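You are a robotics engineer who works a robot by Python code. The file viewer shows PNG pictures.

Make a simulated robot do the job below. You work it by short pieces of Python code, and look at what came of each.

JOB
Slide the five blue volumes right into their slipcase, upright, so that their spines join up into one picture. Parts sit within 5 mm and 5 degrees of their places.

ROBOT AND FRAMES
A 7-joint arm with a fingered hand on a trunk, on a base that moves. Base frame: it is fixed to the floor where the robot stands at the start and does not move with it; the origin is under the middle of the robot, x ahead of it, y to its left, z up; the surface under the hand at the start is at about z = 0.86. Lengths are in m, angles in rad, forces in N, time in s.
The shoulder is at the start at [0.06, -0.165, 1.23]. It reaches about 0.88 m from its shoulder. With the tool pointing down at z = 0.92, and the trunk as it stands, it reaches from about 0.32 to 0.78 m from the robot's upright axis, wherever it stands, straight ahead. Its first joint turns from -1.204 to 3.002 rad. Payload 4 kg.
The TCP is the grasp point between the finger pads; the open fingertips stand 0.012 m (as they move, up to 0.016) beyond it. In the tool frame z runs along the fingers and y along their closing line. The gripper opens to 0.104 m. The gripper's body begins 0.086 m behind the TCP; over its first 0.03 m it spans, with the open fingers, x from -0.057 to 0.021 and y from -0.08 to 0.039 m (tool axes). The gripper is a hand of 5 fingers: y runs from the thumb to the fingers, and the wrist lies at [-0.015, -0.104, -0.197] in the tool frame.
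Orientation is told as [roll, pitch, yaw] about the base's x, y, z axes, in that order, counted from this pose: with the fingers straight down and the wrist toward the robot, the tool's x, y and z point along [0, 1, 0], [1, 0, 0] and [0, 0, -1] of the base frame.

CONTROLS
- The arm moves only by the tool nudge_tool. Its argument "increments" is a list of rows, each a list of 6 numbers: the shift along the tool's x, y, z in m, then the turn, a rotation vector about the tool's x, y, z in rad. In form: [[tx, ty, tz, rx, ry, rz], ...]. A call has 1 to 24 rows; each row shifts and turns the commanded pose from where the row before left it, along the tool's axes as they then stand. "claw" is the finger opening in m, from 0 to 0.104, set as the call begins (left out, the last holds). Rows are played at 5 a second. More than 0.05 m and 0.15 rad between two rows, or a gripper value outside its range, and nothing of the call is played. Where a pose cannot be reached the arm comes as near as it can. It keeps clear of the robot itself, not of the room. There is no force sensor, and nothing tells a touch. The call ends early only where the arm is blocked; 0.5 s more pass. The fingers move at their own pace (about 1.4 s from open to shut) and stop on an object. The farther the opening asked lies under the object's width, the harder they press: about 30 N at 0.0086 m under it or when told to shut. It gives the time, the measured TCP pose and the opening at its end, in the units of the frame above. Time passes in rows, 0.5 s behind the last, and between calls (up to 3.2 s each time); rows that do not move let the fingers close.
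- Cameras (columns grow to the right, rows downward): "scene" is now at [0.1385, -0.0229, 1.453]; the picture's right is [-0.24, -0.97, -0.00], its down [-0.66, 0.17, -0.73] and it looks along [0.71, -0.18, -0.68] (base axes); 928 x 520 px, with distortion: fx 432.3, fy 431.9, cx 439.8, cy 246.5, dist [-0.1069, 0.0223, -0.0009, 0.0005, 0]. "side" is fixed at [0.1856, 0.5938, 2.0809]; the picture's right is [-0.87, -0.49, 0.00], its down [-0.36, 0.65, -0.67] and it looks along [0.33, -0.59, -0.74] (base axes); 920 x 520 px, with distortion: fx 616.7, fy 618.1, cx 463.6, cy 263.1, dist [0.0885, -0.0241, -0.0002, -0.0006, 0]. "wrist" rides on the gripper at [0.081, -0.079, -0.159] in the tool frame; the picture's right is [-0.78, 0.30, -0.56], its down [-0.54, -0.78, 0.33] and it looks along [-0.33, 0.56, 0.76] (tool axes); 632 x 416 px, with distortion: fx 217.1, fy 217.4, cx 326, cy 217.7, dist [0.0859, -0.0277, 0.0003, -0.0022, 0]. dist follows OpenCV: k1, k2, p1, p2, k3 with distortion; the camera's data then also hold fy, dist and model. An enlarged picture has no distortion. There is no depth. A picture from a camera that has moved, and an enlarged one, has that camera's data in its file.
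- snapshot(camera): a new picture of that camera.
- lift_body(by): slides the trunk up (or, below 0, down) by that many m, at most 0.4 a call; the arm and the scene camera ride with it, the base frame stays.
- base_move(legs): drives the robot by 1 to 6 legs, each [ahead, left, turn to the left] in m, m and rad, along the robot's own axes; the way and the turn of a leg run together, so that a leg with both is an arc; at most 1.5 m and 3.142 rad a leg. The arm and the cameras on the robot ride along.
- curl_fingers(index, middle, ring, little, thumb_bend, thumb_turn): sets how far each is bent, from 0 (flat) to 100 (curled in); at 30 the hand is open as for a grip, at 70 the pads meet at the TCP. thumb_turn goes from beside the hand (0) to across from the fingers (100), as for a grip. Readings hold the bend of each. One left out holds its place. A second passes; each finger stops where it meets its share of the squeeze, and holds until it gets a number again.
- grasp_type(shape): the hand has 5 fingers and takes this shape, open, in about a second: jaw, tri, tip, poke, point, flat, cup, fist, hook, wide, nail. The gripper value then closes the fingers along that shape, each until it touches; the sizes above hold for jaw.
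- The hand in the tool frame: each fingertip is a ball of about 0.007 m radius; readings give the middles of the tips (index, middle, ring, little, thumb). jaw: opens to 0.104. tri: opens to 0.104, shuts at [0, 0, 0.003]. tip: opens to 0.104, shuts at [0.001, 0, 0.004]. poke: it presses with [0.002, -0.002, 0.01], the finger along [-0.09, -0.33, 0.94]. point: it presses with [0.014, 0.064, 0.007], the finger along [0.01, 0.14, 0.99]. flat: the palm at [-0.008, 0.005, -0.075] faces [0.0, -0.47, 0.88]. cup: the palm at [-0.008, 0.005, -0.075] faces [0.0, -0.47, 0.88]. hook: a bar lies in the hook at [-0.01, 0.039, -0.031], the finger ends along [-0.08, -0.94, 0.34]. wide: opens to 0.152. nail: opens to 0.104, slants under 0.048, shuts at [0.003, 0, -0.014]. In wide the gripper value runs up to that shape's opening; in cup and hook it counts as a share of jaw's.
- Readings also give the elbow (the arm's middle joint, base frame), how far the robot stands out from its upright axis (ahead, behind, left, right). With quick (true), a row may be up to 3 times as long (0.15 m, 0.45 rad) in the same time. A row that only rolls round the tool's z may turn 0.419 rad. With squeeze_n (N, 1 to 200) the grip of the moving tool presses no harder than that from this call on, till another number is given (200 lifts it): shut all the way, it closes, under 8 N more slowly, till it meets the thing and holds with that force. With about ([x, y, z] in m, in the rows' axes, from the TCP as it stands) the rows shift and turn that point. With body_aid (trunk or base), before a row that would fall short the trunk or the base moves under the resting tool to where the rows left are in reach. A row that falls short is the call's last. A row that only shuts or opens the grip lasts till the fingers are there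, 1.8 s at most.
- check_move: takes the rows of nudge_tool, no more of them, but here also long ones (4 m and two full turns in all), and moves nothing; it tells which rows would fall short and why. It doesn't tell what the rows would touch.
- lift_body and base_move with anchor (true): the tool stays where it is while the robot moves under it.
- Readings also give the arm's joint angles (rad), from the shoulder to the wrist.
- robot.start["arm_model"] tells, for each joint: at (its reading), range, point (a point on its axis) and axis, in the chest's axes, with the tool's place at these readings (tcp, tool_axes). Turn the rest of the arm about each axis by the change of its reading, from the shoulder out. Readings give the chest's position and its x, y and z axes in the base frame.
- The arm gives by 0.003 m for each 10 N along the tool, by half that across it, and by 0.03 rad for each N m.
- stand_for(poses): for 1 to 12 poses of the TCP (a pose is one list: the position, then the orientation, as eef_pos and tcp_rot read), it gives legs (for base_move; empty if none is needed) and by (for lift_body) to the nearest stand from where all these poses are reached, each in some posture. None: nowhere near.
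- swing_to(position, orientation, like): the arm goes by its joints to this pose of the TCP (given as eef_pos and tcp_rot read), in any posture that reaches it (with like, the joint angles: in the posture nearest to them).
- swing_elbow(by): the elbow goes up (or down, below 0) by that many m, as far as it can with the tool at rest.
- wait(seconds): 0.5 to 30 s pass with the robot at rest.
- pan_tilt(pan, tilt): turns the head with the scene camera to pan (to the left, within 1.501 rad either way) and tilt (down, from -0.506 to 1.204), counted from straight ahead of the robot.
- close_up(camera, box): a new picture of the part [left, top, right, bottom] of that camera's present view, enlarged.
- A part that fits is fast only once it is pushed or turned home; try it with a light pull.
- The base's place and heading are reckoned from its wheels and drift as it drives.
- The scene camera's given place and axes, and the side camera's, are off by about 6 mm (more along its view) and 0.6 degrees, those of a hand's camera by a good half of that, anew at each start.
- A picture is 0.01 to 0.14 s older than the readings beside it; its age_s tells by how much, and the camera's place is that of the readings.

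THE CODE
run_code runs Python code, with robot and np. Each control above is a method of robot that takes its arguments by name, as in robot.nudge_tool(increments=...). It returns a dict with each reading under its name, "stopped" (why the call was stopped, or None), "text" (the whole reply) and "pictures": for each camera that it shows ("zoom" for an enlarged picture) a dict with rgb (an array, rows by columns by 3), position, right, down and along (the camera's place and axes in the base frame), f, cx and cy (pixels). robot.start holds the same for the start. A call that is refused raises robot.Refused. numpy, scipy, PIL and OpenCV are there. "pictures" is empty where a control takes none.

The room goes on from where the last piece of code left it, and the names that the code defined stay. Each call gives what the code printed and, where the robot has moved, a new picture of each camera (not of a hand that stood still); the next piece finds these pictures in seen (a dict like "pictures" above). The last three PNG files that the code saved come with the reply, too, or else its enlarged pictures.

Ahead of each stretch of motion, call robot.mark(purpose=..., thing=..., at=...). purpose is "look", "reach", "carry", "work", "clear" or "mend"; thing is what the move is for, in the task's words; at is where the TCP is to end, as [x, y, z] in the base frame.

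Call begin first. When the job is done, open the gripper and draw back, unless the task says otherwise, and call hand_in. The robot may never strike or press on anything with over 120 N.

Request:
begin()

```text
The code runs in /workdir/runs/start0.
t: 0.0
eef_pos: [0.4445, 0.0781, 1.27]
tcp_rot: [0.001, 0.004, -0.001]
finger_gap: 0.1038
shape: jaw
bend: [30.0, 30.0, 30.0, 30.0, 30.0, 97.0]
fingertips: [[0.0063, 0.0576, 0.0032], [-0.011, 0.0585, 0.0049], [-0.0279, 0.0594, 0.0004], [-0.0428, 0.0573, -0.0183], [-0.0011, -0.0594, 0.002]]
joint angles: [1.861, 0.223, -1.105, 1.838, 1.307, -2.014, 1.473]
elbow: [0.3756, -0.2229, 1.3346]
trunk travel left (down, up): [-0.725, 0.185]
robot x, y, heading: [-0.0026, 0.0009, 0.001]
stands out: [0.521, 0.24, 0.24, 0.291]
chest position: [0.0032, -0.0014, 1.2305]
chest axes: [[1.0, 0.0, -0.0026], [0.0, 1.0, 0.0011], [0.0026, -0.0011, 1.0]]
head pan, tilt: [-0.246, 0.747]
at 0 s; pictures: scene, wrist, side
```

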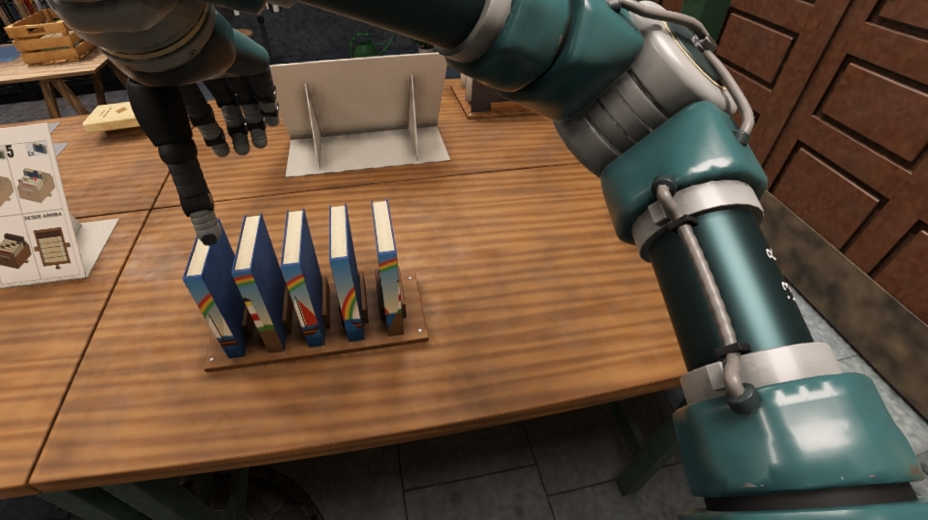

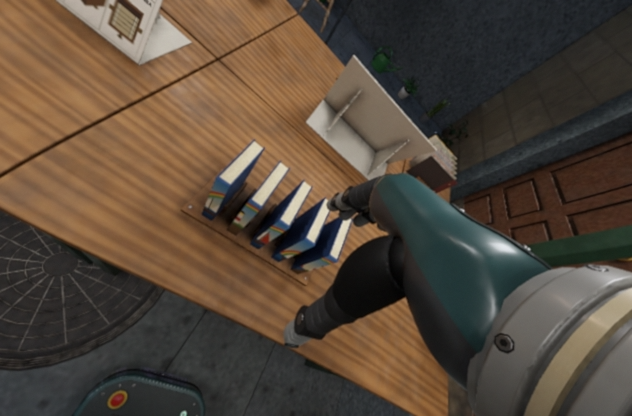

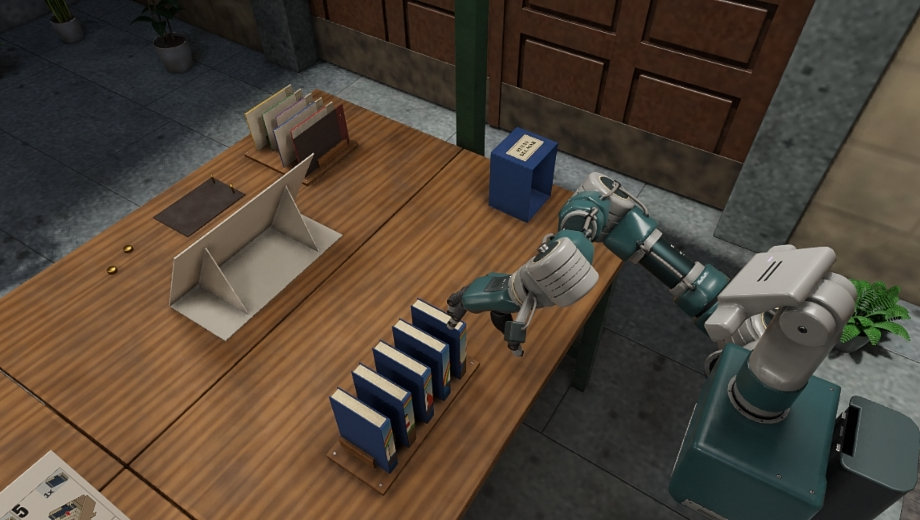

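```python
import json
print(robot.start.keys())
print(robot.start['text'])
print(robot.start['arm_model'])
for k,v in robot.start['pictures'].items():
    print(k,{a:(b if a!='rgb' else b.shape) for a,b in v.items()})
from PIL import Image
def save(p,name): Image.fromarray(p['rgb']).save(name)
r=robot.close_up(camera='scene',box=[170,180,450,390]); z1=r['pictures']['zoom']; save(z1,'z1.png')
print({a:(b if a!='rgb' else b.shape) for a,b in z1.items()})
r=robot.close_up(camera='side',box=[460,115,600,230]); z2=r['pictures']['zoom']; save(z2,'z2.png')
r=robot.close_up(camera='side',box=[300,280,520,500]); z3=r['pictures']['zoom']; save(z3,'z3.png')
```

```text
dict_keys(['stopped', 'text', 't', 'eef_pos', 'tcp_rot', 'finger_gap', 'shape', 'bend', 'fingertips', 'joint angles', 'elbow', 'trunk travel left (down, up)', 'robot x, y, heading', 'stands out', 'chest position', 'chest axes', 'head pan, tilt', 'pictures', 'arm_model'])
t: 0.0
eef_pos: [0.4445, 0.0781, 1.27]
tcp_rot: [0.001, 0.004, -0.001]
finger_gap: 0.1038
shape: jaw
bend: [30.0, 30.0, 30.0, 30.0, 30.0, 97.0]
fingertips: [[0.0063, 0.0576, 0.0032], [-0.011, 0.0585, 0.0049], [-0.0279, 0.0594, 0.0004], [-0.0428, 0.0573, -0.0183], [-0.0011, -0.0594, 0.002]]
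joint angles: [1.861, 0.223, -1.105, 1.838, 1.307, -2.014, 1.473]
elbow: [0.3756, -0.2229, 1.3346]
trunk travel left (down, up): [-0.725, 0.185]
robot x, y, heading: [-0.0026, 0.0009, 0.001]
stands out: [0.521, 0.24, 0.24, 0.291]
chest position: [0.0032, -0.0014, 1.2305]
chest axes: [[1.0, 0.0, -0.0026], [0.0, 1.0, 0.0011], [0.0026, -0.0011, 1.0]]
head pan, tilt: [-0.246, 0.747]
{'at': [1.8607, 0.22323, -1.10549, 1.8387, 1.30638, -2.01359, 1.47271], 'range': [[-1.15192, 2.96706], [-0.40143, 2.56563], [-2.56563, 2.56563], [0.03491, 2.51327], [-2.86234, 2.86234], [-2.00713, 2.00713], [-3.00197, 3.00197]], 'point': [[0.0568, -0.0936, 0.0002], [0.0568, -0.1636, 0.0002], [0.152, -0.1861, 0.0289], [0.3755, -0.2213, 0.1056], [0.3744, -0.1289, 0.154], [0.3333, 0.0669, 0.2397], [0.3665, 0.0668, 0.1959]], 'axis': [[0.0, -1.0, 0.0011], [0.2883, -0.0011, -0.9575], [0.9338, -0.2211, 0.2814], [-0.3528, -0.4367, 0.8276], [-0.1892, 0.8995, 0.3939], [0.7924, -0.0971, 0.6023], [0.6051, -0.0003, -0.7962]], 'slides': [False, False, False, False, False, False, False], 'tcp': [0.4385, 0.0818, 0.0429], 'tool_axes': [[-0.0004, 1.0, -0.0007], [1.0, 0.0004, 0.0041], [0.0041, -0.0007, -1.0]]}
scene {'position': array([ 0.1385, -0.0229,  1.453 ]), 'right': array([-2.436e-01, -9.699e-01, -5.000e-04]), 'down': array([-0.6604,  0.1662, -0.7323]), 'along': array([ 0.7103, -0.1781, -0.681 ]), 'f': 432.3, 'cx': 439.8, 'cy': 246.5, 'fy': 431.9, 'dist': array([-0.1069,  0.0223, -0.0009,  0.0005,  0.    ]), 'model': 'radial', 'age_s': 0.025, 'rgb': (520, 928, 3)}
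wrist {'position': array([0.367 , 0.1591, 1.4287]), 'right': array([ 0.2966, -0.7776,  0.5545]), 'down': array([-0.7769, -0.5341, -0.3334]), 'along': array([ 0.5554, -0.3319, -0.7625]), 'f': 217.1, 'cx': 326.0, 'cy': 217.7, 'fy': 217.4, 'dist': array([ 0.0859, -0.0277,  0.0003, -0.0022,  0.    ]), 'model': 'radial', 'age_s': 0.018, 'rgb': (416, 632, 3)}
side {'position': array([0.1856, 0.5938, 2.0809]), 'right': array([-0.874 , -0.4859,  0.    ]), 'down': array([-0.3591,  0.6459, -0.6737]), 'along': array([ 0.3274, -0.5888, -0.739 ]), 'f': 616.7, 'cx': 463.6, 'cy': 263.1, 'fy': 618.1, 'dist': array([ 0.0885, -0.0241, -0.0002, -0.0006,  0.    ]), 'model': 'radial', 'age_s': 0.091, 'rgb': (520, 920, 3)}
{'position': array([ 0.1385, -0.0229,  1.453 ]), 'right': array([-2.436e-01, -9.699e-01, -5.000e-04]), 'down': array([-0.6604,  0.1662, -0.7323]), 'along': array([ 0.7103, -0.1781, -0.681 ]), 'f': 1011.5, 'cx': 785.8, 'cy': 162.3, 'age_s': 0.025, 'rgb': (518, 928, 3)}
at 0 s; pictures: z1.png, z2.png, z3.png
```

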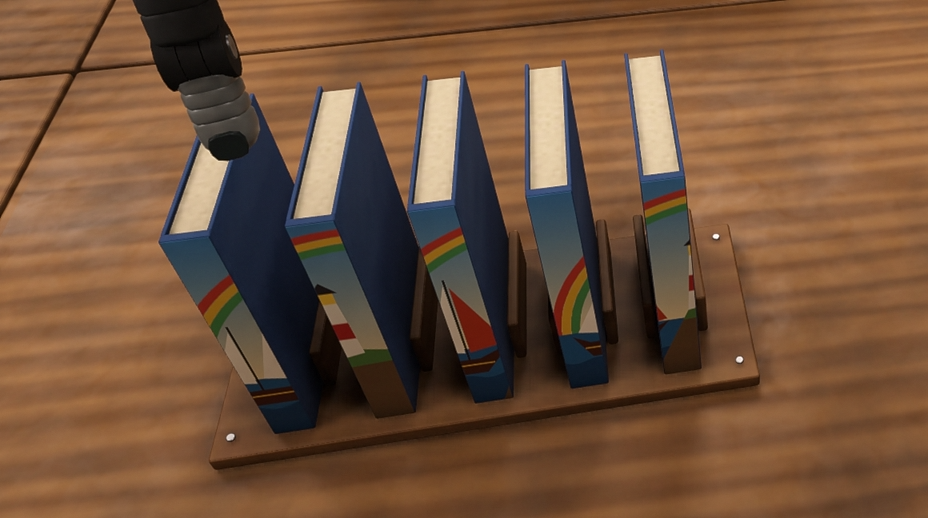

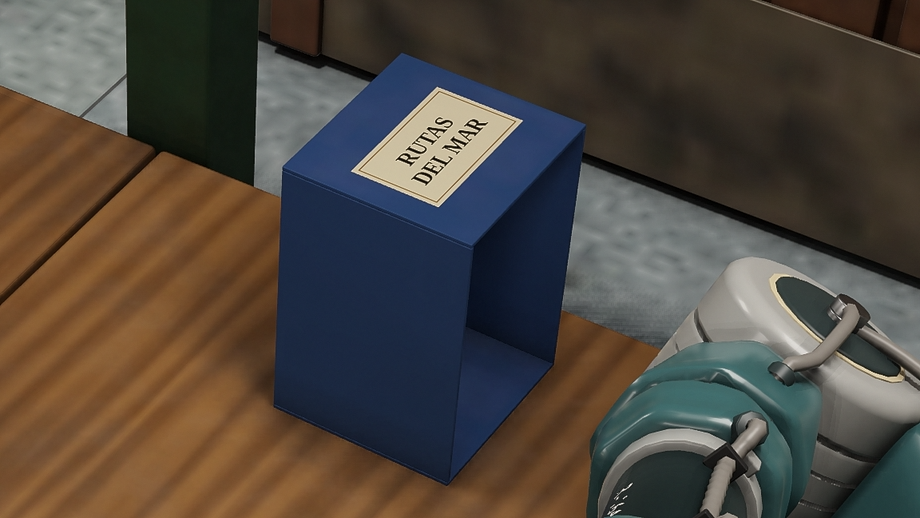

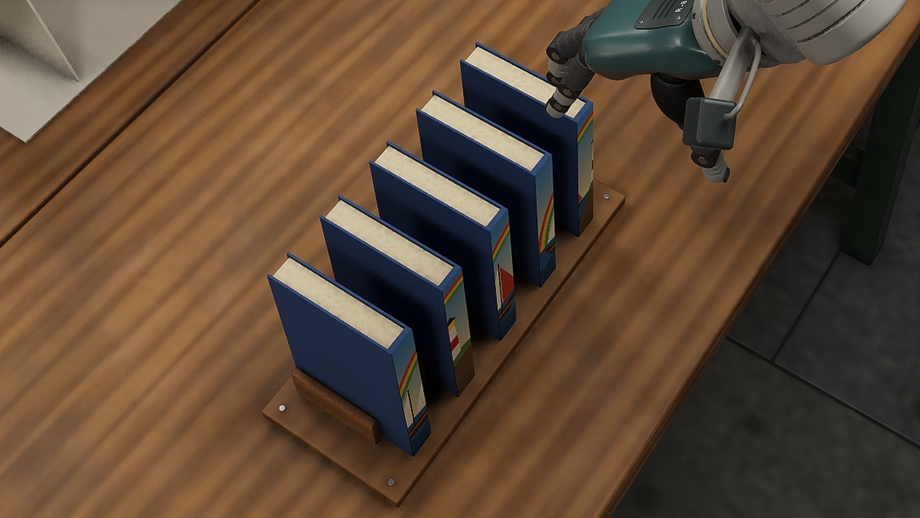

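```python
def cu(cam,box,name):
    r=robot.close_up(camera=cam,box=box); z=r['pictures']['zoom']; save(z,name); return z
za=cu('scene',[175,250,305,370],'z1.png')
zb=cu('scene',[290,240,430,360],'z2.png')
zc=cu('scene',[0,110,140,300],'z3.png')
```

```text
at 0 s; pictures: z1.png, z2.png, z3.png
```

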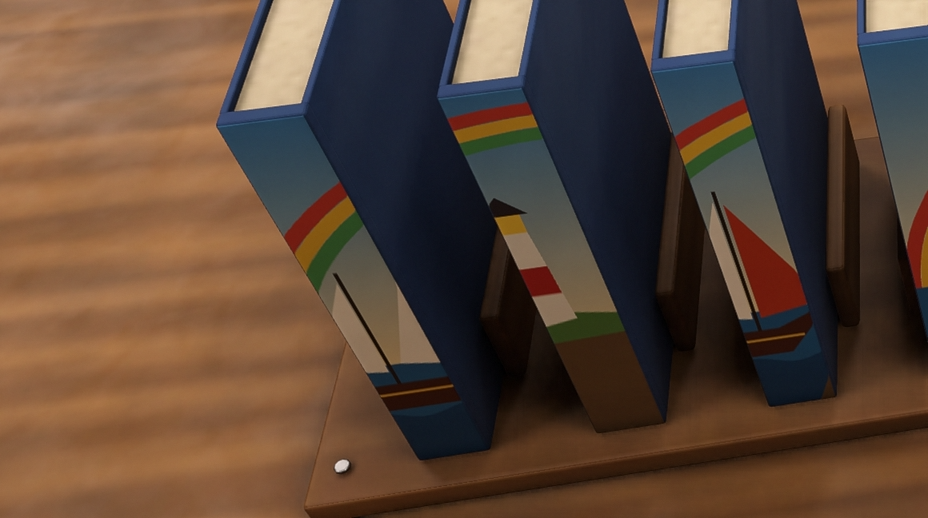

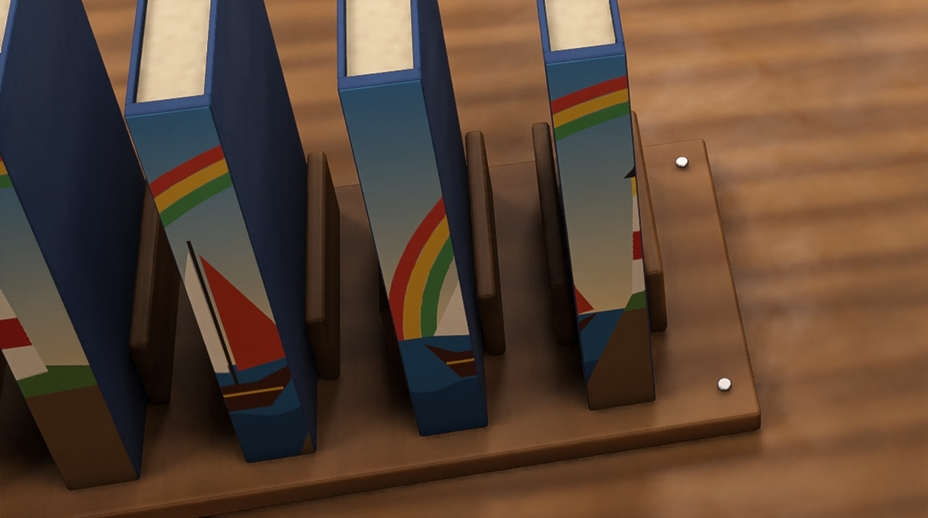

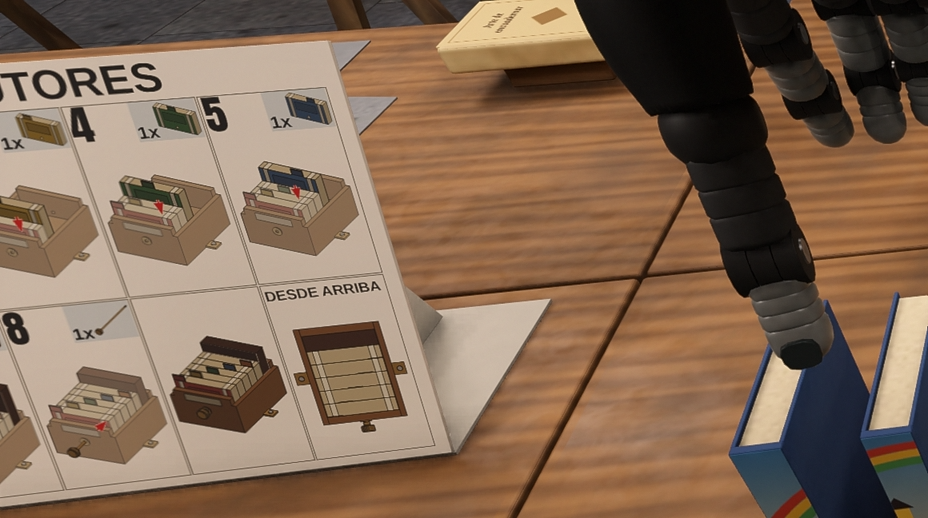

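```python
import cv2
from scipy.spatial.transform import Rotation as Rot
from scipy.optimize import least_squares
np.set_printoptions(precision=4,suppress=True,linewidth=150)
def camR(p):
    R=np.array([p['right'],p['down'],p['along']],float)
    u,s,vt=np.linalg.svd(R); return u@vt
def Kof(p): return np.array([[p['f'],0,p['cx']],[0,p.get('fy',p['f']),p['cy']],[0,0,1.]])
def dof(p): return np.array(p['dist'],float) if 'dist' in p and p['dist'] is not None else np.zeros(5)
def ray(p,u,v):
    n=cv2.undistortPointsIter(np.array([[[u,v]]],float),Kof(p),dof(p),None,None,(3,100,1e-9))[0,0]
    d=camR(p).T@np.array([n[0],n[1],1.]); return np.array(p['position'],float),d/np.linalg.norm(d)
def proj(p,P):
    P=np.atleast_2d(np.array(P,float)); Q=(P-np.array(p['position']))@camR(p).T
    return cv2.projectPoints(Q,np.zeros(3),np.zeros(3),Kof(p),dof(p))[0][:,0]
def onz(p,u,v,z):
    o,d=ray(p,u,v); return o+d*(z-o[2])/d[2]
def tri(*obs):
    A=np.zeros((3,3));b=np.zeros(3);rs=[]
    for p,u,v in obs:
        o,d=ray(p,u,v); M=np.eye(3)-np.outer(d,d); A+=M;b+=M@o; rs.append((o,M))
    P=np.linalg.solve(A,b); return P,[round(float(np.linalg.norm(M@(P-o))),4) for o,M in rs]
sc1=z1; sd_case=z2; sd_rack=z3
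# screws
for n,a,b in [('screw FL',(230,437),(391,482)),('screw FR',(739,359),(606,197)),
  ('A top front L',(160,242),(391,350)),('A top front R',(209,235),(411,330)),
  ('B tfL',(286,226),(443,288)),('B tfR',(333,218),(461,267)),
  ('C tfL',(408,209),(491,229)),('C tfR',(455,203),(508,209)),
  ('D tfL',(526,195),(536,174)),('D tfR',(571,188),(552,156)),
  ('E tfL',(640,179),(579,122)),('E tfR',(684,174),(593,103)),
  ('E tbL',(626,54),(461,60)),('E tbR',(663,50),(477,43)),
  ('B tbL',(319,87),(321,217)),('B tbR',(360,83),(340,196)),
  ('A bfL',(276,433),(413,456)),('A bfR',(316,427),(430,437)),
  ('E bfL',(666,373),(580,236)),('E bfR',(701,369),(593,219)),
  ('rack FL top',(210,461),(398,500)),('rack FR top',(759,376),(627,195))]:
    print(n,*tri((sc1,*a),(sd_rack,*b)))
for n,a in [('bl',(274,407)),('fl',(448,485)),('fr',(554,366))]:
    print(n,onz(sd_case,*a,0.86))
```

```text
screw FL [0.5697 0.2343 0.8859] [0.0024, 0.0024]
screw FR [ 0.5457 -0.0934  0.8913] [0.0026, 0.0026]
A top front L [0.5683 0.2051 1.0646] [0.0035, 0.0035]
A top front R [0.5665 0.1822 1.0634] [0.0017, 0.0017]
B tfL [0.5628 0.1422 1.0656] [0.003, 0.003]
B tfR [0.5615 0.1189 1.0655] [0.0019, 0.0019]
C tfL [0.5579 0.0795 1.0671] [0.0027, 0.0027]
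C tfR [0.5569 0.0557 1.0658] [0.0019, 0.0019]
D tfL [0.5529 0.0174 1.0676] [0.0028, 0.0028]
D tfR [ 0.5517 -0.006   1.0668] [0.0015, 0.0015]
E tfL [ 0.5472 -0.0442  1.07  ] [0.0025, 0.0025]
E tfR [ 0.5472 -0.0685  1.0681] [0.0025, 0.0025]
E tbL [ 0.671  -0.0532  1.0654] [0.0041, 0.0041]
E tbR [ 0.6693 -0.0767  1.0652] [0.0039, 0.0039]
B tbL [0.6841 0.1356 1.0642] [0.0032, 0.0032]
B tbR [0.6828 0.1115 1.0636] [0.0031, 0.0031]
A bfL [0.5665 0.2065 0.8849] [0.0024, 0.0024]
A bfR [0.5655 0.1836 0.8818] [0.0009, 0.0009]
E bfL [ 0.5461 -0.0436  0.892 ] [0.0026, 0.0026]
E bfR [ 0.5453 -0.067   0.8896] [0.0026, 0.0026]
rack FL top [0.5558 0.2442 0.8852] [0.003, 0.003]
rack FR top [ 0.5283 -0.1035  0.8932] [0.0032, 0.0032]
bl [ 0.7723 -0.6127  0.86  ]
fl [ 0.6434 -0.6015  0.86  ]
fr [ 0.6304 -0.737   0.86  ]
at 0 s; pictures: none, as the robot has not moved
```

```python
am=robot.start['arm_model']
AT=np.array(am['at']);PT=np.array(am['point']);AX=np.array(am['axis']);AX/=np.linalg.norm(AX,axis=1)[:,None];RG=np.array(am['range'])
TCP0=np.array(am['tcp']);TA0=np.array(am['tool_axes']).T
u,s,vt=np.linalg.svd(TA0);TA0=u@vt
def fk(q,chest):
    R=np.eye(3);t=np.zeros(3);pts=[]
    for i in range(7):
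        pts.append(R@PT[i]+t+chest)
        Ri=Rot.from_rotvec(AX[i]*(q[i]-AT[i])).as_matrix()
        t=R@(PT[i]-Ri@PT[i])+t; R=R@Ri
    return R@TCP0+t+chest,R@TA0,np.array(pts)
R0=np.array([[0,1,0],[1,0,0],[0,0,-1.]]).T
def rpy2R(r): return Rot.from_euler('xyz',r).as_matrix()@R0
def R2rpy(R): return Rot.from_matrix(R@R0.T).as_euler('xyz')
def Rside(yaw,pitch):
    # z forward, x up, y to right; pitch>0 tips the fingers down
    B=np.array([[0,0,1],[0,-1,0],[1,0,0.]]).T
    return Rot.from_euler('z',yaw).as_matrix()@Rot.from_euler('y',pitch).as_matrix()@B
def iks(P,R,chest,n=30,seed=0):
    rng=np.random.default_rng(seed);out=[]
    for k in range(n):
        q0=rng.uniform(RG[:,0],RG[:,1])
        def f(q):
            p,Rr,_=fk(q,chest); return np.r_[(p-P)*3,Rot.from_matrix(Rr@R.T).as_rotvec()]
        s=least_squares(f,q0,bounds=(RG[:,0],RG[:,1]),max_nfev=60)
        if s.cost<1e-7: out.append(s.x)
    return out
ch=np.array(robot.start['chest position'])
print(fk(AT,ch))
for dz in [0,-0.1]:
  for pitch in [0,0.5]:
    for nm,P in [('A',[0.59,0.195,1.0]),('E',[0.57,-0.056,1.0]),('case',[0.63,-0.67,0.98])]:
        R=Rside(-0.09,pitch)
        S=iks(np.array(P),R,ch+[0,0,dz],n=8)
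        print(dz,pitch,nm,len(S))
        for q in S[:4]: print('    ',q.round(2),fk(q,ch+[0,0,dz])[2][3].round(2))
```

```text
(array([0.4417, 0.0804, 1.2734]), array([[-0.0004,  1.    ,  0.0041],
       [ 1.    ,  0.0004, -0.0007],
       [-0.0007,  0.0041, -1.    ]]), array([[ 0.06  , -0.095 ,  1.2307],
       [ 0.06  , -0.165 ,  1.2307],
       [ 0.1552, -0.1875,  1.2594],
       [ 0.3787, -0.2227,  1.3361],
       [ 0.3776, -0.1303,  1.3845],
       [ 0.3365,  0.0655,  1.4702],
       [ 0.3697,  0.0654,  1.4264]]))
0 0 A 0
0 0 E 2
     [ 0.07 -0.27 -0.46  1.7  -1.66 -1.18  2.81] [ 0.1  -0.07  0.91]
     [ 1.69 -0.15 -2.56  1.7  -2.27  2.    1.21] [ 0.39 -0.1   1.26]
0 0 case 5
     [ 0.73  1.13 -1.17  0.96  2.38  0.69  0.83] [ 0.17 -0.47  1.12]
     [ 0.58  0.35  0.88  0.96 -1.95  0.18 -3.  ] [ 0.24 -0.3   0.98]
     [ 0.47  0.46  0.62  0.96 -2.66  0.04 -2.  ] [ 0.21 -0.33  0.97]
     [ 0.37  0.92 -0.28  0.96 -1.04 -0.46 -2.65] [ 0.15 -0.43  1.04]
0 0.5 A 0
0 0.5 E 1
     [ 0.18 -0.38 -0.41  1.82  1.83  1.44 -1.01] [ 0.14 -0.03  0.93]
0 0.5 case 1
     [ 1.2   0.18  1.62  1.12 -0.19 -0.58  0.06] [ 0.37 -0.25  1.11]
-0.1 0 A 0
-0.1 0 E 4
     [ 0.57  0.14 -0.95  1.88  2.03  1.85 -0.5 ] [ 0.25 -0.2   0.85]
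     [ 1.97 -0.1  -2.47  1.88 -2.17  1.99  1.13] [ 0.38 -0.12  1.25]
     [ 1.96 -0.08 -2.46  1.88 -2.19  2.    1.12] [ 0.38 -0.12  1.24]
     [ 1.97 -0.11 -2.48  1.88  0.98 -1.98 -2.  ] [ 0.38 -0.12  1.25]
-0.1 0 case 6
     [ 0.61  1.26 -0.8   1.2   2.63  0.63  0.41] [ 0.14 -0.48  1.04]
     [ 0.59  0.4   0.76  1.2  -2.86  0.35 -1.98] [ 0.24 -0.31  0.88]
     [ 0.37  0.72  0.31  1.2  -0.3  -0.35  2.35] [ 0.17 -0.39  0.9 ]
     [ 0.6   0.39  0.78  1.2  -2.84  0.35 -2.04] [ 0.25 -0.31  0.88]
-0.1 0.5 A 0
-0.1 0.5 E 3
     [ 0.61 -0.07 -0.7   1.91  2.18  2.01 -1.05] [ 0.27 -0.13  0.86]
     [ 0.4  -0.37 -0.47  1.91  1.89  1.67 -1.23] [ 0.2  -0.03  0.85]
     [ 1.92  0.2  -2.09  1.92 -2.13  1.96  0.54] [ 0.38 -0.21  1.24]
-0.1 0.5 case 5
     [ 1.87  0.31  2.19  1.25 -0.39 -0.47 -0.72] [ 0.37 -0.28  1.21]
     [ 0.86  1.31 -0.86  1.25  0.39 -0.75  2.42] [ 0.15 -0.49  1.08]
     [ 1.81  0.27  2.12  1.25 -0.42 -0.5  -0.59] [ 0.38 -0.27  1.2 ]
     [ 0.63  1.23 -0.47  1.25 -2.79  0.79 -0.88] [ 0.15 -0.48  1.04]
at 0 s; pictures: none, as the robot has not moved
```

```python
SH=PT[1].copy(); WR=PT[5].copy()
WT=TA0.T@(WR-TCP0); print(WT)
def rot(a,t):
    K=np.array([[0,-a[2],a[1]],[a[2],0,-a[0]],[-a[1],a[0],0]]); return np.eye(3)+np.sin(t)*K+(1-np.cos(t))*K@K
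def sp1(a,p,q):
    p=p-a*(a@p);q=q-a*(a@q); return np.arctan2(a@np.cross(p,q),p@q)
def dec3(R,a1,a2,a3):
    p=a3;q=R@a3;c=a1@a2
    al=(c*(a2@p)-a1@q)/(c*c-1);be=(c*(a1@q)-a2@p)/(c*c-1);cr=np.cross(a1,a2)
    g2=(1-al*al-be*be-2*al*be*c)/(cr@cr)
    if g2<0: return []
    o=[]
    for g in (np.sqrt(g2),-np.sqrt(g2)):
        z=al*a1+be*a2+g*cr;t2=sp1(a2,p,z);t1=sp1(a1,z,q)
        R3=(rot(a1,t1)@rot(a2,t2)).T@R; v=np.cross(a3,a2);t3=sp1(a3,v,R3@v);o.append(np.array([t1,t2,t3]))
    return o
q4s=np.linspace(0.15,RG[3,1],300)
W4=np.array([rot(AX[3],q-AT[3])@(WR-PT[3])+PT[3]-SH for q in q4s]);D4=np.linalg.norm(W4,axis=1)
print(D4[[0,10,-1]])
def wrap(x): return (x+np.pi)%(2*np.pi)-np.pi
def ikall(P,R,base,n=36):
    # base: x,y,heading,chest z
    Rb=rot(np.array([0,0,1.]),base[2]);c=np.array([base[0],base[1],base[3]])+Rb@[0.005,-0.002,0]
    Pl=Rb.T@(P-c);Rl=Rb.T@R;w=Pl+Rl@WT-SH;d=np.linalg.norm(w)
    if d>D4[0] or d<D4[-1]: return []
    q4=np.interp(-d,-D4,q4s);R4=rot(AX[3],q4-AT[3]);w0=R4@(WR-PT[3])+PT[3]-SH
    a=w0/np.linalg.norm(w0);b=w/d;cr=np.cross(a,b);Ra=rot(cr/np.linalg.norm(cr),np.arctan2(np.linalg.norm(cr),a@b))
    out=[]
    for sw in np.arange(n)*2*np.pi/n:
        Rs=rot(b,sw)@Ra
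        for s in dec3(Rs,*AX[:3]):
            qs=AT[:3]+s;qs=np.array([wrap(qs[0]-0.9)+0.9,wrap(qs[1]-1)+1,wrap(qs[2])])
            if np.any(qs<RG[:3,0]) or np.any(qs>RG[:3,1]): continue
            for t in dec3((Rs@R4).T@Rl@TA0.T,*AX[4:]):
                q=np.r_[qs,q4,wrap(AT[4:]+t)]
                m=np.minimum(q-RG[:,0],RG[:,1]-q).min()
                if m>0: out.append((m,q,c+Rb@(SH+Rs@(PT[3]-SH))))
    return out
import itertools,time
def keyposes(pitch):
    R=Rside(-0.075,pitch)
    return [('A',np.array([0.595,0.192,0.98]),R),('Aout',np.array([0.46,0.2,1.0]),R),('Eout',np.array([0.44,-0.05,1.0]),R),('mid',np.array([0.46,-0.3,1.0]),R),
      ('pre',np.array([0.52,-0.66,0.97]),R),('in',np.array([0.64,-0.72,0.95]),R)]
t0=time.time();res=[]
for pitch in [0.35,0.7]:
  for bx,by,h,cz in itertools.product([-0.05,0.05],[0,0.1],[0,0.35,0.7],[1.13,1.23]):
    ms=[]
    for nm,P,R in keyposes(pitch):
        S=[s for s in ikall(P,R,(bx,by,h,cz),n=18) if s[2][2]>0.97]
        ms.append(max([s[0] for s in S],default=-1))
        if ms[-1]<0: break
    res.append((min(ms),pitch,bx,by,h,cz,np.round(ms,2)))
res.sort(key=lambda x:-x[0])
for r in res[:15]: print(r)
print(time.time()-t0)
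```

```text
[-0.015  -0.1044 -0.1972]
[0.6612 0.6603 0.2428]
(np.float64(0.09989418646237569), 0.7, -0.05, 0, 0.35, 1.23, array([0.24, 0.14, 0.13, 0.1 , 1.04, 0.4 ]))
(np.float64(0.01808362019143006), 0.7, -0.05, 0, 0.35, 1.13, array([0.23, 0.16, 0.09, 0.02, 0.95, 0.65]))
(-1, 0.35, -0.05, 0, 0, 1.13, array([-1]))
(-1, 0.35, -0.05, 0, 0, 1.23, array([-1]))
(-1, 0.35, -0.05, 0, 0.35, 1.13, array([ 0.13,  0.02,  0.02, -1.  ]))
(-1, 0.35, -0.05, 0, 0.35, 1.23, array([ 0.18,  0.06, -1.  ]))
(-1, 0.35, -0.05, 0, 0.7, 1.13, array([ 0.07, -1.  ]))
(-1, 0.35, -0.05, 0, 0.7, 1.23, array([ 0.13,  0.07, -1.  ]))
(-1, 0.35, -0.05, 0.1, 0, 1.13, array([ 0.08, -1.  ]))
(-1, 0.35, -0.05, 0.1, 0, 1.23, array([ 0.15, -1.  ]))
(-1, 0.35, -0.05, 0.1, 0.35, 1.13, array([ 0.17,  0.1 , -1.  ]))
(-1, 0.35, -0.05, 0.1, 0.35, 1.23, array([ 0.13,  0.1 , -1.  ]))
(-1, 0.35, -0.05, 0.1, 0.7, 1.13, array([ 0.02,  0.04, -1.  ]))
(-1, 0.35, -0.05, 0.1, 0.7, 1.23, array([-1]))
(-1, 0.35, 0.05, 0, 0, 1.13, array([-1]))
2.17152738571167
at 0 s; pictures: none, as the robot has not moved
```

```python
def keyposes(pitch):
    R=Rside(-0.075,pitch)
    return [('A',np.array([0.595,0.192,1.0]),R),('Aout',np.array([0.46,0.2,1.02]),R),('Eout',np.array([0.44,-0.05,1.02]),R),('mid',np.array([0.48,-0.25,1.02]),R),
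      ('pre',np.array([0.52,-0.66,0.99]),R),('in',np.array([0.64,-0.72,0.96]),R)]
t0=time.time();res=[]
for pitch in [0.5,0.8,1.05,1.3]:
  rs=[]
  for bx,by,h,cz in itertools.product([-0.15,-0.1,-0.05,0.0],[-0.1,-0.05,0,0.05],[0,0.25,0.5,0.75],[1.13,1.23,1.33]):
    ms=[]
    for nm,P,R in keyposes(pitch):
        S=[s for s in ikall(P,R,(bx,by,h,cz),n=18) if s[2][2]>0.97]
        ms.append(max([s[0] for s in S],default=-1))
        if ms[-1]<0: break
    rs.append((round(min(ms),2),pitch,bx,by,h,cz,np.round(ms,2)))
  rs.sort(key=lambda x:-x[0])
  for r in rs[:6]: print(r)
print(time.time()-t0)
```

```text
(np.float64(0.13), 0.5, -0.1, -0.1, 0.75, 1.33, array([0.26, 0.13, 0.21, 0.34, 0.83, 0.33]))
(np.float64(0.13), 0.5, -0.05, -0.05, 0.5, 1.33, array([0.23, 0.13, 0.27, 0.27, 0.83, 0.46]))
(np.float64(0.11), 0.5, -0.05, -0.1, 0.75, 1.33, array([0.24, 0.11, 0.26, 0.22, 0.79, 0.74]))
(np.float64(0.1), 0.5, -0.1, 0, 0.25, 1.13, array([0.14, 0.1 , 0.12, 0.22, 0.94, 0.22]))
(np.float64(0.1), 0.5, -0.05, -0.05, 0.75, 1.33, array([0.21, 0.1 , 0.29, 0.2 , 0.8 , 0.13]))
(np.float64(0.1), 0.5, 0.0, -0.1, 0.75, 1.33, array([0.18, 0.1 , 0.11, 0.11, 0.63, 0.96]))
(np.float64(0.19), 0.8, -0.05, -0.05, 0.5, 1.33, array([0.27, 0.19, 0.2 , 0.24, 0.94, 0.44]))
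(np.float64(0.16), 0.8, -0.1, -0.1, 0.75, 1.33, array([0.27, 0.22, 0.16, 0.32, 0.89, 0.26]))
(np.float64(0.13), 0.8, -0.05, -0.1, 0.75, 1.33, array([0.3 , 0.19, 0.13, 0.18, 0.79, 0.74]))
(np.float64(0.12), 0.8, -0.05, 0, 0.25, 1.13, array([0.16, 0.12, 0.19, 0.16, 0.84, 0.55]))
(np.float64(0.1), 0.8, -0.1, -0.05, 0.5, 1.23, array([0.29, 0.2 , 0.1 , 0.25, 0.96, 0.35]))
(np.float64(0.1), 0.8, -0.05, -0.1, 0.5, 1.23, array([0.15, 0.13, 0.1 , 0.12, 0.77, 1.05]))
(np.float64(0.18), 1.05, -0.05, -0.05, 0.5, 1.23, array([0.25, 0.25, 0.18, 0.18, 0.89, 0.57]))
(np.float64(0.14), 1.05, 0.0, -0.05, 0.5, 1.33, array([0.26, 0.2 , 0.14, 0.14, 0.86, 0.67]))
(np.float64(0.13), 1.05, -0.05, -0.1, 0.75, 1.33, array([0.32, 0.21, 0.13, 0.22, 0.82, 0.59]))
(np.float64(0.13), 1.05, 0.0, 0, 0.25, 1.13, array([0.18, 0.14, 0.24, 0.13, 0.85, 0.64]))
(np.float64(0.12), 1.05, -0.05, -0.05, 0.5, 1.13, array([0.15, 0.12, 0.12, 0.19, 1.  , 0.67]))
(np.float64(0.11), 1.05, -0.05, -0.1, 0.75, 1.23, array([0.22, 0.21, 0.13, 0.11, 0.83, 0.83]))
(np.float64(0.19), 1.3, 0.0, -0.05, 0.5, 1.33, array([0.3 , 0.23, 0.19, 0.24, 0.88, 0.31]))
(np.float64(0.15), 1.3, 0.0, -0.05, 0.5, 1.23, array([0.21, 0.28, 0.24, 0.15, 0.92, 0.63]))
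(np.float64(0.14), 1.3, -0.05, -0.1, 0.75, 1.23, array([0.16, 0.21, 0.14, 0.24, 0.86, 0.52]))
(np.float64(0.13), 1.3, 0.0, -0.1, 0.75, 1.33, array([0.29, 0.21, 0.13, 0.17, 0.74, 0.69]))
(np.float64(0.12), 1.3, 0.0, -0.1, 0.5, 1.23, array([0.12, 0.19, 0.24, 0.18, 0.84, 0.94]))
(np.float64(0.1), 1.3, 0.0, -0.05, 0.75, 1.13, array([0.1 , 0.15, 0.19, 0.1 , 0.97, 0.58]))
34.53329849243164
at 0 s; pictures: none, as the robot has not moved
```

```python
base=(-0.05,-0.05,0.5,1.33)
for nm,P,R in keyposes(0.8):
    S=[s for s in ikall(P,R,base,n=24)]
    print(nm)
    for m,q,e in S:
        if m>0.05 and e[2]>0.95: print('   ',round(m,2),q.round(2),e.round(2))
```

```text
A
    0.09 [ 0.98 -0.13 -0.85  0.7  -0.29 -1.92  2.88] [0.31 0.02 1.16]
    0.13 [ 0.92 -0.2  -0.61  0.7  -0.56 -1.88  2.79] [0.29 0.03 1.14]
    0.13 [ 0.92 -0.2  -0.61  0.7   2.58  1.88 -0.35] [0.29 0.03 1.14]
    0.13 [ 0.88 -0.28 -0.38  0.7  -0.83 -1.82  2.72] [0.27 0.05 1.14]
    0.13 [ 0.88 -0.28 -0.38  0.7   2.32  1.82 -0.42] [0.27 0.05 1.14]
    0.27 [ 1.46 -0.13 -2.29  0.7  -1.82  1.67  0.19] [0.35 0.05 1.28]
    0.26 [ 1.39 -0.08 -2.06  0.7  -2.07  1.75  0.16] [0.35 0.03 1.26]
    0.18 [ 1.31 -0.05 -1.81  0.7  -2.33  1.83  0.1 ] [0.35 0.02 1.24]
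    0.12 [ 1.22 -0.04 -1.57  0.7  -2.6   1.88  0.02] [0.35 0.02 1.22]
Aout
    0.19 [ 1.68 -0.21 -2.38  1.21  1.61 -1.73 -2.54] [0.33 0.07 1.35]
    0.19 [ 1.68 -0.21 -2.38  1.21 -1.53  1.73  0.6 ] [0.33 0.07 1.35]
    0.12 [ 1.57 -0.11 -2.18  1.21  1.4  -1.88 -2.55] [0.35 0.04 1.32]
    0.12 [ 1.57 -0.11 -2.18  1.21 -1.75  1.88  0.59] [0.35 0.04 1.32]
Eout
    0.05 [ 0.03 -0.06 -0.29  2.1  -1.13 -1.96  2.13] [ 0.1  -0.13  0.99]
    0.05 [ 0.03 -0.06 -0.29  2.1   2.01  1.95 -1.01] [ 0.1  -0.13  0.99]
    0.12 [-0.01 -0.28 -0.16  2.1  -1.28 -1.74  2.05] [ 0.05 -0.07  1.  ]
    0.12 [-0.01 -0.28 -0.16  2.1   1.86  1.74 -1.1 ] [ 0.05 -0.07  1.  ]
    0.06 [ 1.81  0.37 -2.5   2.1   1.3  -1.7  -2.13] [ 0.41 -0.11  1.39]
    0.06 [ 1.81  0.37 -2.5   2.1  -1.84  1.7   1.01] [ 0.41 -0.11  1.39]
    0.09 [ 1.64  0.53 -2.29  2.1   1.16 -1.92 -2.21] [ 0.42 -0.16  1.34]
    0.09 [ 1.64  0.53 -2.29  2.1  -1.98  1.92  0.93] [ 0.42 -0.16  1.34]
mid
    0.06 [-0.26  0.66  0.02  2.27 -0.34 -1.95  2.45] [ 0.14 -0.37  1.07]
    0.06 [-0.26  0.66  0.02  2.27  2.8   1.95 -0.69] [ 0.14 -0.37  1.07]
    0.16 [-0.23  0.43  0.13  2.27 -0.51 -1.85  2.22] [ 0.11 -0.32  1.03]
    0.16 [-0.23  0.43  0.13  2.27  2.63  1.85 -0.92] [ 0.11 -0.32  1.03]
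    0.24 [-0.19  0.2   0.24  2.27 -0.65 -1.71  2.01] [ 0.08 -0.25  1.  ]
    0.24 [-0.19  0.2   0.24  2.27  2.49  1.71 -1.13] [ 0.08 -0.25  1.  ]
    0.24 [-0.12 -0.02  0.36  2.27 -0.76 -1.55  1.83] [ 0.07 -0.18  0.99]
    0.24 [-0.12 -0.02  0.36  2.27  2.38  1.55 -1.32] [ 0.07 -0.18  0.99]
    0.17 [-0.02 -0.23  0.5   2.27 -0.84 -1.38  1.66] [ 0.06 -0.1   1.  ]
    0.17 [-0.02 -0.23  0.5   2.27  2.3   1.38 -1.49] [ 0.06 -0.1   1.  ]
    0.12 [-1.03  2.37  0.04  2.27  0.82 -1.44 -2.21] [ 0.39 -0.27  1.44]
    0.12 [-1.03  2.37  0.04  2.27 -2.33  1.44  0.93] [ 0.39 -0.27  1.44]
    0.08 [-1.08  2.14  0.19  2.27  0.73 -1.61 -2.39] [ 0.37 -0.33  1.4 ]
    0.08 [-1.08  2.14  0.19  2.27 -2.41  1.61  0.75] [ 0.37 -0.33  1.4 ]
    0.12 [ 1.25  1.38 -1.92  2.27  0.46 -1.89 -2.8 ] [ 0.31 -0.42  1.3 ]
    0.12 [ 1.25  1.38 -1.92  2.27 -2.69  1.89  0.34] [ 0.31 -0.42  1.3 ]
pre
    0.46 [-0.7   0.75  0.95  1.43  0.25 -0.84  1.96] [ 0.07 -0.45  1.14]
    0.17 [ 2.45  2.39 -2.19  1.43  0.25 -0.84  1.96] [ 0.07 -0.45  1.14]
    0.64 [-0.51  0.66  1.03  1.43  0.2  -0.88  1.73] [ 0.09 -0.42  1.1 ]
    0.08 [ 2.63  2.48 -2.11  1.43  0.2  -0.88  1.73] [ 0.09 -0.42  1.1 ]
    0.82 [-0.33  0.58  1.13  1.43  0.15 -0.91  1.51] [ 0.11 -0.38  1.07]
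    0.92 [-0.15  0.52  1.24  1.43  0.09 -0.93  1.29] [ 0.14 -0.35  1.05]
    0.87 [ 0.03  0.47  1.36  1.43  0.02 -0.94  1.07] [ 0.18 -0.31  1.04]
    0.85 [ 0.21  0.45  1.48  1.43 -0.04 -0.94  0.85] [ 0.22 -0.28  1.04]
    0.84 [ 0.4   0.44  1.6   1.43 -0.1  -0.93  0.63] [ 0.26 -0.25  1.05]
    0.84 [ 0.58  0.46  1.72  1.43 -0.16 -0.9   0.41] [ 0.31 -0.24  1.08]
    0.72 [ 0.76  0.49  1.84  1.43 -0.21 -0.87  0.18] [ 0.34 -0.23  1.12]
    0.61 [ 0.95  0.54  1.95  1.43 -0.26 -0.83 -0.04] [ 0.37 -0.23  1.16]
    0.51 [ 1.13  0.61  2.06  1.43 -0.28 -0.78 -0.28] [ 0.39 -0.24  1.21]
    0.42 [ 1.31  0.7   2.15  1.43 -0.3  -0.73 -0.53] [ 0.4  -0.25  1.26]
    0.34 [ 1.49  0.8   2.22  1.43 -0.29 -0.68 -0.79] [ 0.4  -0.28  1.3 ]
    0.29 [ 1.69  0.9   2.28  1.43 -0.27 -0.63 -1.07] [ 0.39 -0.31  1.34]
    0.26 [ 1.9   1.01  2.3   1.43 -0.21 -0.59 -1.37] [ 0.37 -0.35  1.37]
    0.29 [ 2.16  1.12  2.28  1.43 -0.13 -0.56 -1.69] [ 0.34 -0.38  1.39]
    0.17 [-0.98  2.02 -0.86  1.43 -0.13 -0.56 -1.69] [ 0.34 -0.38  1.39]
    0.4 [ 2.51  1.22  2.17  1.43 -0.04 -0.54 -2.03] [ 0.3  -0.42  1.4 ]
    0.52 [-0.63  1.92 -0.98  1.43 -0.04 -0.54 -2.03] [ 0.3  -0.42  1.4 ]
    0.63 [-0.14  1.84 -1.25  1.43  0.06 -0.54 -2.37] [ 0.26 -0.45  1.4 ]
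    0.3 [ 0.51  1.82 -1.68  1.43  0.15 -0.56 -2.7 ] [ 0.21 -0.48  1.39]
    0.27 [ 1.82  2.07 -2.3   1.43  0.3  -0.69  2.69] [ 0.11 -0.5   1.28]
    0.06 [-1.09  0.96  0.84  1.43  0.3  -0.74  2.43] [ 0.08 -0.49  1.23]
    0.27 [ 2.05  2.18 -2.3   1.43  0.3  -0.74  2.43] [ 0.08 -0.49  1.23]
    0.27 [-0.88  0.85  0.88  1.43  0.28 -0.79  2.19] [ 0.07 -0.47  1.19]
    0.27 [ 2.26  2.29 -2.26  1.43  0.28 -0.79  2.19] [ 0.07 -0.47  1.19]
in
    0.44 [ 0.05  1.1   0.32  0.48  0.41 -0.45  1.77] [ 0.25 -0.42  1.18]
    0.13 [ 0.05  1.1   0.32  0.48 -2.73  0.45 -1.37] [ 0.25 -0.42  1.18]
    0.44 [ 0.1   1.04  0.53  0.48  0.28 -0.48  1.63] [ 0.26 -0.41  1.17]
    0.44 [ 0.17  0.99  0.73  0.48  0.14 -0.49  1.5 ] [ 0.26 -0.4   1.16]
    0.44 [ 0.25  0.95  0.92  0.48  0.01 -0.49  1.36] [ 0.27 -0.39  1.15]
    0.44 [ 0.33  0.92  1.1   0.48 -0.13 -0.49  1.23] [ 0.28 -0.38  1.15]
    0.44 [ 0.42  0.9   1.29  0.48 -0.26 -0.48  1.09] [ 0.29 -0.37  1.15]
    0.44 [ 0.52  0.89  1.47  0.48 -0.4  -0.46  0.96] [ 0.3  -0.36  1.16]
    0.12 [ 0.52  0.89  1.47  0.48  2.74  0.46 -2.18] [ 0.3  -0.36  1.16]
    0.44 [ 0.61  0.89  1.65  0.48 -0.53 -0.43  0.83] [ 0.32 -0.35  1.17]
    0.25 [ 0.61  0.89  1.65  0.48  2.61  0.43 -2.32] [ 0.32 -0.35  1.17]
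    0.44 [ 0.71  0.9   1.83  0.48 -0.66 -0.39  0.69] [ 0.33 -0.35  1.18]
    0.38 [ 0.71  0.9   1.83  0.48  2.48  0.39 -2.45] [ 0.33 -0.35  1.18]
    0.44 [ 0.8   0.92  2.01  0.48 -0.79 -0.35  0.56] [ 0.33 -0.35  1.19]
    0.42 [ 0.8   0.92  2.01  0.48  2.35  0.35 -2.58] [ 0.33 -0.35  1.19]
    0.37 [ 0.88  0.95  2.2   0.48 -0.92 -0.3   0.43] [ 0.34 -0.35  1.2 ]
    0.29 [ 0.88  0.95  2.2   0.48  2.22  0.3  -2.71] [ 0.34 -0.35  1.2 ]
    0.18 [ 0.96  0.99  2.39  0.48 -1.05 -0.25  0.3 ] [ 0.34 -0.36  1.22]
    0.16 [ 0.96  0.99  2.39  0.48  2.09  0.25 -2.84] [ 0.34 -0.36  1.22]
    0.24 [ 0.94  1.31 -2.33  0.48  1.32 -0.12  2.69] [ 0.3  -0.42  1.26]
    0.24 [ 0.94  1.31 -2.33  0.48 -1.83  0.12 -0.46] [ 0.3  -0.42  1.26]
    0.44 [ 0.72  1.34 -1.86  0.48  1.19 -0.18  2.56] [ 0.29 -0.42  1.26]
    0.44 [ 0.72  1.34 -1.86  0.48 -1.95  0.18 -0.59] [ 0.29 -0.42  1.26]
    0.44 [ 0.45  1.35 -1.35  0.48  1.06 -0.24  2.43] [ 0.28 -0.43  1.25]
    0.44 [ 0.45  1.35 -1.35  0.48 -2.08  0.24 -0.72] [ 0.28 -0.43  1.25]
    0.44 [ 0.23  1.32 -0.87  0.48  0.93 -0.3   2.3 ] [ 0.27 -0.43  1.24]
    0.44 [ 0.23  1.32 -0.87  0.48 -2.21  0.3  -0.85] [ 0.27 -0.43  1.24]
    0.44 [ 0.09  1.27 -0.48  0.48  0.8  -0.34  2.17] [ 0.26 -0.44  1.22]
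    0.44 [ 0.09  1.27 -0.48  0.48 -2.34  0.34 -0.98] [ 0.26 -0.44  1.22]
    0.44 [ 0.03  1.22 -0.17  0.48  0.67 -0.39  2.03] [ 0.26 -0.43  1.21]
    0.39 [ 0.03  1.22 -0.17  0.48 -2.47  0.39 -1.11] [ 0.26 -0.43  1.21]
    0.44 [ 0.02  1.16  0.09  0.48  0.54 -0.42  1.9 ] [ 0.25 -0.43  1.2 ]
    0.26 [ 0.02  1.16  0.09  0.48 -2.6   0.42 -1.24] [ 0.25 -0.43  1.2 ]
at 0 s; pictures: none, as the robot has not moved
```

```python
def Rrev(yaw,pitch): return Rside(yaw,pitch)@rot(np.array([0,0,1.]),np.pi)
def keyposes2(pitch):
    R=Rrev(-0.075,pitch)
    return [('A',np.array([0.595,0.192,1.0]),R),('Aout',np.array([0.46,0.2,1.02]),R),('Eout',np.array([0.44,-0.05,1.02]),R),('mid',np.array([0.48,-0.3,1.02]),R),
      ('pre',np.array([0.52,-0.66,0.99]),R),('in',np.array([0.64,-0.72,0.96]),R)]
t0=time.time()
for pitch in [0.25,0.5,0.8]:
  rs=[]
  for bx,by,h,cz in itertools.product([-0.05,0.0,0.05],[-0.25,-0.2,-0.15,-0.1],[-0.25,0,0.25],[1.13,1.23,1.33]):
    ms=[]
    for nm,P,R in keyposes2(pitch):
        S=[s for s in ikall(P,R,(bx,by,h,cz),n=18) if s[2][2]>1.0]
        ms.append(max([s[0] for s in S],default=-1))
        if ms[-1]<0: break
    rs.append((round(min(ms),2),pitch,bx,by,h,cz,np.round(ms,2)))
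  rs.sort(key=lambda x:-x[0])
  for r in rs[:6]: print(r)
print(time.time()-t0)
```

```text
(np.float64(0.22), 0.25, 0.0, -0.2, 0.25, 1.33, array([0.24, 0.22, 0.37, 0.23, 0.86, 0.36]))
(np.float64(0.14), 0.25, 0.05, -0.2, 0.25, 1.33, array([0.25, 0.18, 0.31, 0.14, 0.67, 0.7 ]))
(np.float64(0.12), 0.25, -0.05, -0.2, 0.25, 1.23, array([0.28, 0.25, 0.25, 0.12, 0.76, 0.55]))
(np.float64(0.11), 0.25, 0.0, -0.15, 0, 1.23, array([0.16, 0.12, 0.17, 0.11, 0.93, 0.25]))
(np.float64(0.08), 0.25, -0.05, -0.25, 0.25, 1.23, array([0.08, 0.1 , 0.37, 0.11, 0.75, 0.89]))
(np.float64(0.04), 0.25, 0.0, -0.15, 0.25, 1.23, array([0.46, 0.36, 0.05, 0.04, 0.72, 0.4 ]))
(np.float64(0.16), 0.5, 0.0, -0.2, 0.25, 1.33, array([0.27, 0.24, 0.3 , 0.16, 0.85, 0.48]))
(np.float64(0.12), 0.5, -0.05, -0.2, 0.25, 1.23, array([0.29, 0.28, 0.24, 0.12, 0.74, 0.52]))
(np.float64(0.11), 0.5, 0.0, -0.15, 0, 1.23, array([0.16, 0.12, 0.15, 0.11, 0.89, 0.17]))
(np.float64(0.1), 0.5, 0.05, -0.15, 0.25, 1.33, array([0.44, 0.34, 0.12, 0.1 , 0.82, 0.21]))
(np.float64(0.09), 0.5, -0.05, -0.25, 0.25, 1.23, array([0.09, 0.12, 0.36, 0.11, 0.73, 0.87]))
(np.float64(0.07), 0.5, 0.0, -0.25, 0.25, 1.33, array([0.07, 0.08, 0.42, 0.15, 0.79, 0.85]))
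(np.float64(0.2), 0.8, -0.05, -0.2, 0.25, 1.13, array([0.29, 0.31, 0.28, 0.2 , 0.75, 0.38]))
(np.float64(0.18), 0.8, 0.0, -0.2, 0.25, 1.33, array([0.28, 0.27, 0.29, 0.18, 0.81, 0.3 ]))
(np.float64(0.07), 0.8, -0.05, -0.25, 0.25, 1.13, array([0.07, 0.15, 0.4 , 0.18, 0.73, 0.8 ]))
(np.float64(0.07), 0.8, 0.0, -0.25, 0.25, 1.33, array([0.07, 0.12, 0.4 , 0.16, 0.78, 0.77]))
(np.float64(0.05), 0.8, -0.05, -0.25, 0.25, 1.23, array([0.05, 0.15, 0.41, 0.19, 0.77, 0.7 ]))
(np.float64(0.05), 0.8, 0.0, -0.2, 0.25, 1.23, array([0.32, 0.28, 0.17, 0.05, 0.66, 0.69]))
17.83734703063965
at 0 s; pictures: none, as the robot has not moved
```

```python
def natbest(P,R,base):
    S=[s for s in ikall(P,R,base,n=36) if s[1][5]<0.1 and -1.0<s[1][2]<1.8 and abs(s[1][4])<1.6 and s[1][0]<1.3 and (s[2][2]>0.97 or s[2][0]<0.3) and s[2][1]<base[1]-0.17]
    return max(S,key=lambda s:s[0]) if S else None
for cz in [1.23,1.33]:
 for pitch in [0.35,0.6]:
  print('cz',cz,'pitch',pitch)
  R=Rside(-0.075,pitch)
  xs=np.arange(0.45,0.76,0.05)
  print('      ',xs)
  for y in np.arange(0.1,-0.71,-0.1):
    row=[]
    for x in xs:
        s=natbest(np.array([x,y,0.98]),R,(0,0,0,cz)); row.append(round(s[0],2) if s else -1)
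    print('%5.2f'%y,np.array(row))
```

```text
cz 1.23 pitch 0.35
       [0.45 0.5  0.55 0.6  0.65 0.7  0.75]
 0.10 [-1 -1 -1 -1 -1 -1 -1]
 0.00 [-1 -1 -1 -1 -1 -1 -1]
-0.10 [0.33 0.35 0.34 0.34 0.35 0.38 0.2 ]
-0.20 [0.18 0.31 0.45 0.54 0.56 0.51 0.45]
-0.30 [0.14 0.27 0.42 0.58 0.66 0.6  0.55]
-0.40 [0.22 0.34 0.48 0.64 0.7  0.7  0.66]
-0.50 [0.39 0.51 0.64 0.79 0.85 0.83 0.8 ]
-0.60 [0.65 0.75 0.88 1.   0.97 0.91 0.72]
-0.70 [ 0.97  1.09  1.15  1.08  0.85  0.49 -1.  ]
cz 1.23 pitch 0.6
       [0.45 0.5  0.55 0.6  0.65 0.7  0.75]
 0.10 [-1 -1 -1 -1 -1 -1 -1]
 0.00 [-1 -1 -1 -1 -1 -1 -1]
-0.10 [0.06 0.05 0.06 0.18 0.21 0.28 0.38]
-0.20 [0.13 0.28 0.33 0.42 0.43 0.49 0.52]
-0.30 [0.1  0.24 0.4  0.55 0.59 0.61 0.66]
-0.40 [0.18 0.31 0.46 0.63 0.72 0.77 0.82]
-0.50 [0.36 0.48 0.62 0.79 0.89 0.94 0.9 ]
-0.60 [0.62 0.73 0.87 1.03 1.09 1.02 0.68]
-0.70 [ 0.95  1.07  1.22  1.08  0.84  0.45 -1.  ]
cz 1.33 pitch 0.35
       [0.45 0.5  0.55 0.6  0.65 0.7  0.75]
 0.10 [-1 -1 -1 -1 -1 -1 -1]
 0.00 [-1 -1 -1 -1 -1 -1 -1]
-0.10 [ 0.3   0.31  0.28  0.24  0.17  0.09 -1.  ]
-0.20 [0.4  0.42 0.41 0.38 0.39 0.31 0.2 ]
-0.30 [0.41 0.46 0.52 0.48 0.5  0.47 0.41]
-0.40 [0.47 0.55 0.63 0.6  0.57 0.54 0.51]
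-0.50 [0.63 0.73 0.74 0.73 0.72 0.66 0.58]
-0.60 [ 0.81  0.84  0.87  0.88  0.81  0.71 -1.  ]
-0.70 [ 0.97  1.03  0.99  0.77  0.41 -1.   -1.  ]
cz 1.33 pitch 0.6
       [0.45 0.5  0.55 0.6  0.65 0.7  0.75]
 0.10 [-1 -1 -1 -1 -1 -1 -1]
 0.00 [-1 -1 -1 -1 -1 -1 -1]
-0.10 [ 0.25  0.36  0.35  0.36  0.39  0.35 -1.  ]
-0.20 [0.35 0.48 0.52 0.52 0.55 0.54 0.48]
-0.30 [0.32 0.45 0.59 0.7  0.64 0.65 0.6 ]
-0.40 [0.39 0.51 0.65 0.78 0.79 0.75 0.69]
-0.50 [0.55 0.67 0.81 0.85 0.86 0.84 0.78]
-0.60 [ 0.8   0.92  0.98  0.99  0.99  0.76 -1.  ]
-0.70 [ 0.99  1.11  1.05  0.84  0.51 -1.   -1.  ]
at 0 s; pictures: none, as the robot has not moved
```

```python
wr0=cu('wrist',[170,130,380,300],'z1.png')
wr0b=cu('wrist',[270,170,400,360],'z2.png')
sd_case2=cu('side',[485,122,565,226],'z3.png')
sd0=robot.start['pictures']['side']
for z in [0,0.2,0.4]: print('plant',onz(sd0,860,315,z),'leg',onz(sd0,580,388,0))
print('table edge',onz(sd0,462,518,0.86),onz(sd0,615,262,0.86))
tp=np.array(robot.start['eef_pos']);Rt=rpy2R(robot.start['tcp_rot'])
tips=tp+np.array(robot.start['fingertips'])@Rt.T
print(proj(wr0b,tips)); print(proj(sc1,tips)); print(proj(sd_rack,tips))
w=robot.start['pictures']['wrist']
print(Rt.T@(w['position']-tp)); print(camR(w)@Rt)
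```

```text
plant [-0.4625 -1.606   0.    ] leg [ 0.4028 -0.7159  0.    ]
plant [-0.4002 -1.3946  0.2   ] leg [ 0.4028 -0.7159  0.    ]
plant [-0.3379 -1.1832  0.4   ] leg [ 0.4028 -0.7159  0.    ]
table edge [0.4067 0.2023 0.86  ] [ 0.375  -0.5789  0.86  ]
[[313.948   82.1307]
 [340.1977 102.1244]
 [372.7446 116.3848]
 [422.8309 124.0961]
 [235.5611 359.4953]]
[[ 253.972   -74.6684]
 [ 306.1251  -77.5358]
 [ 350.9277  -95.3464]
 [ 379.0238 -145.2265]
 [ 225.2411  123.2525]]
[[544.0454 114.9552]
 [555.6012  98.2067]
 [566.4938  76.758 ]
 [579.4435  46.3223]
 [703.1287 175.538 ]]
[ 0.0811 -0.0782 -0.1583]
[[-0.7767  0.2951 -0.5564]
 [-0.5352 -0.775   0.336 ]
 [-0.3321  0.5588  0.7599]]
at 0 s; pictures: z1.png, z2.png, z3.png
```

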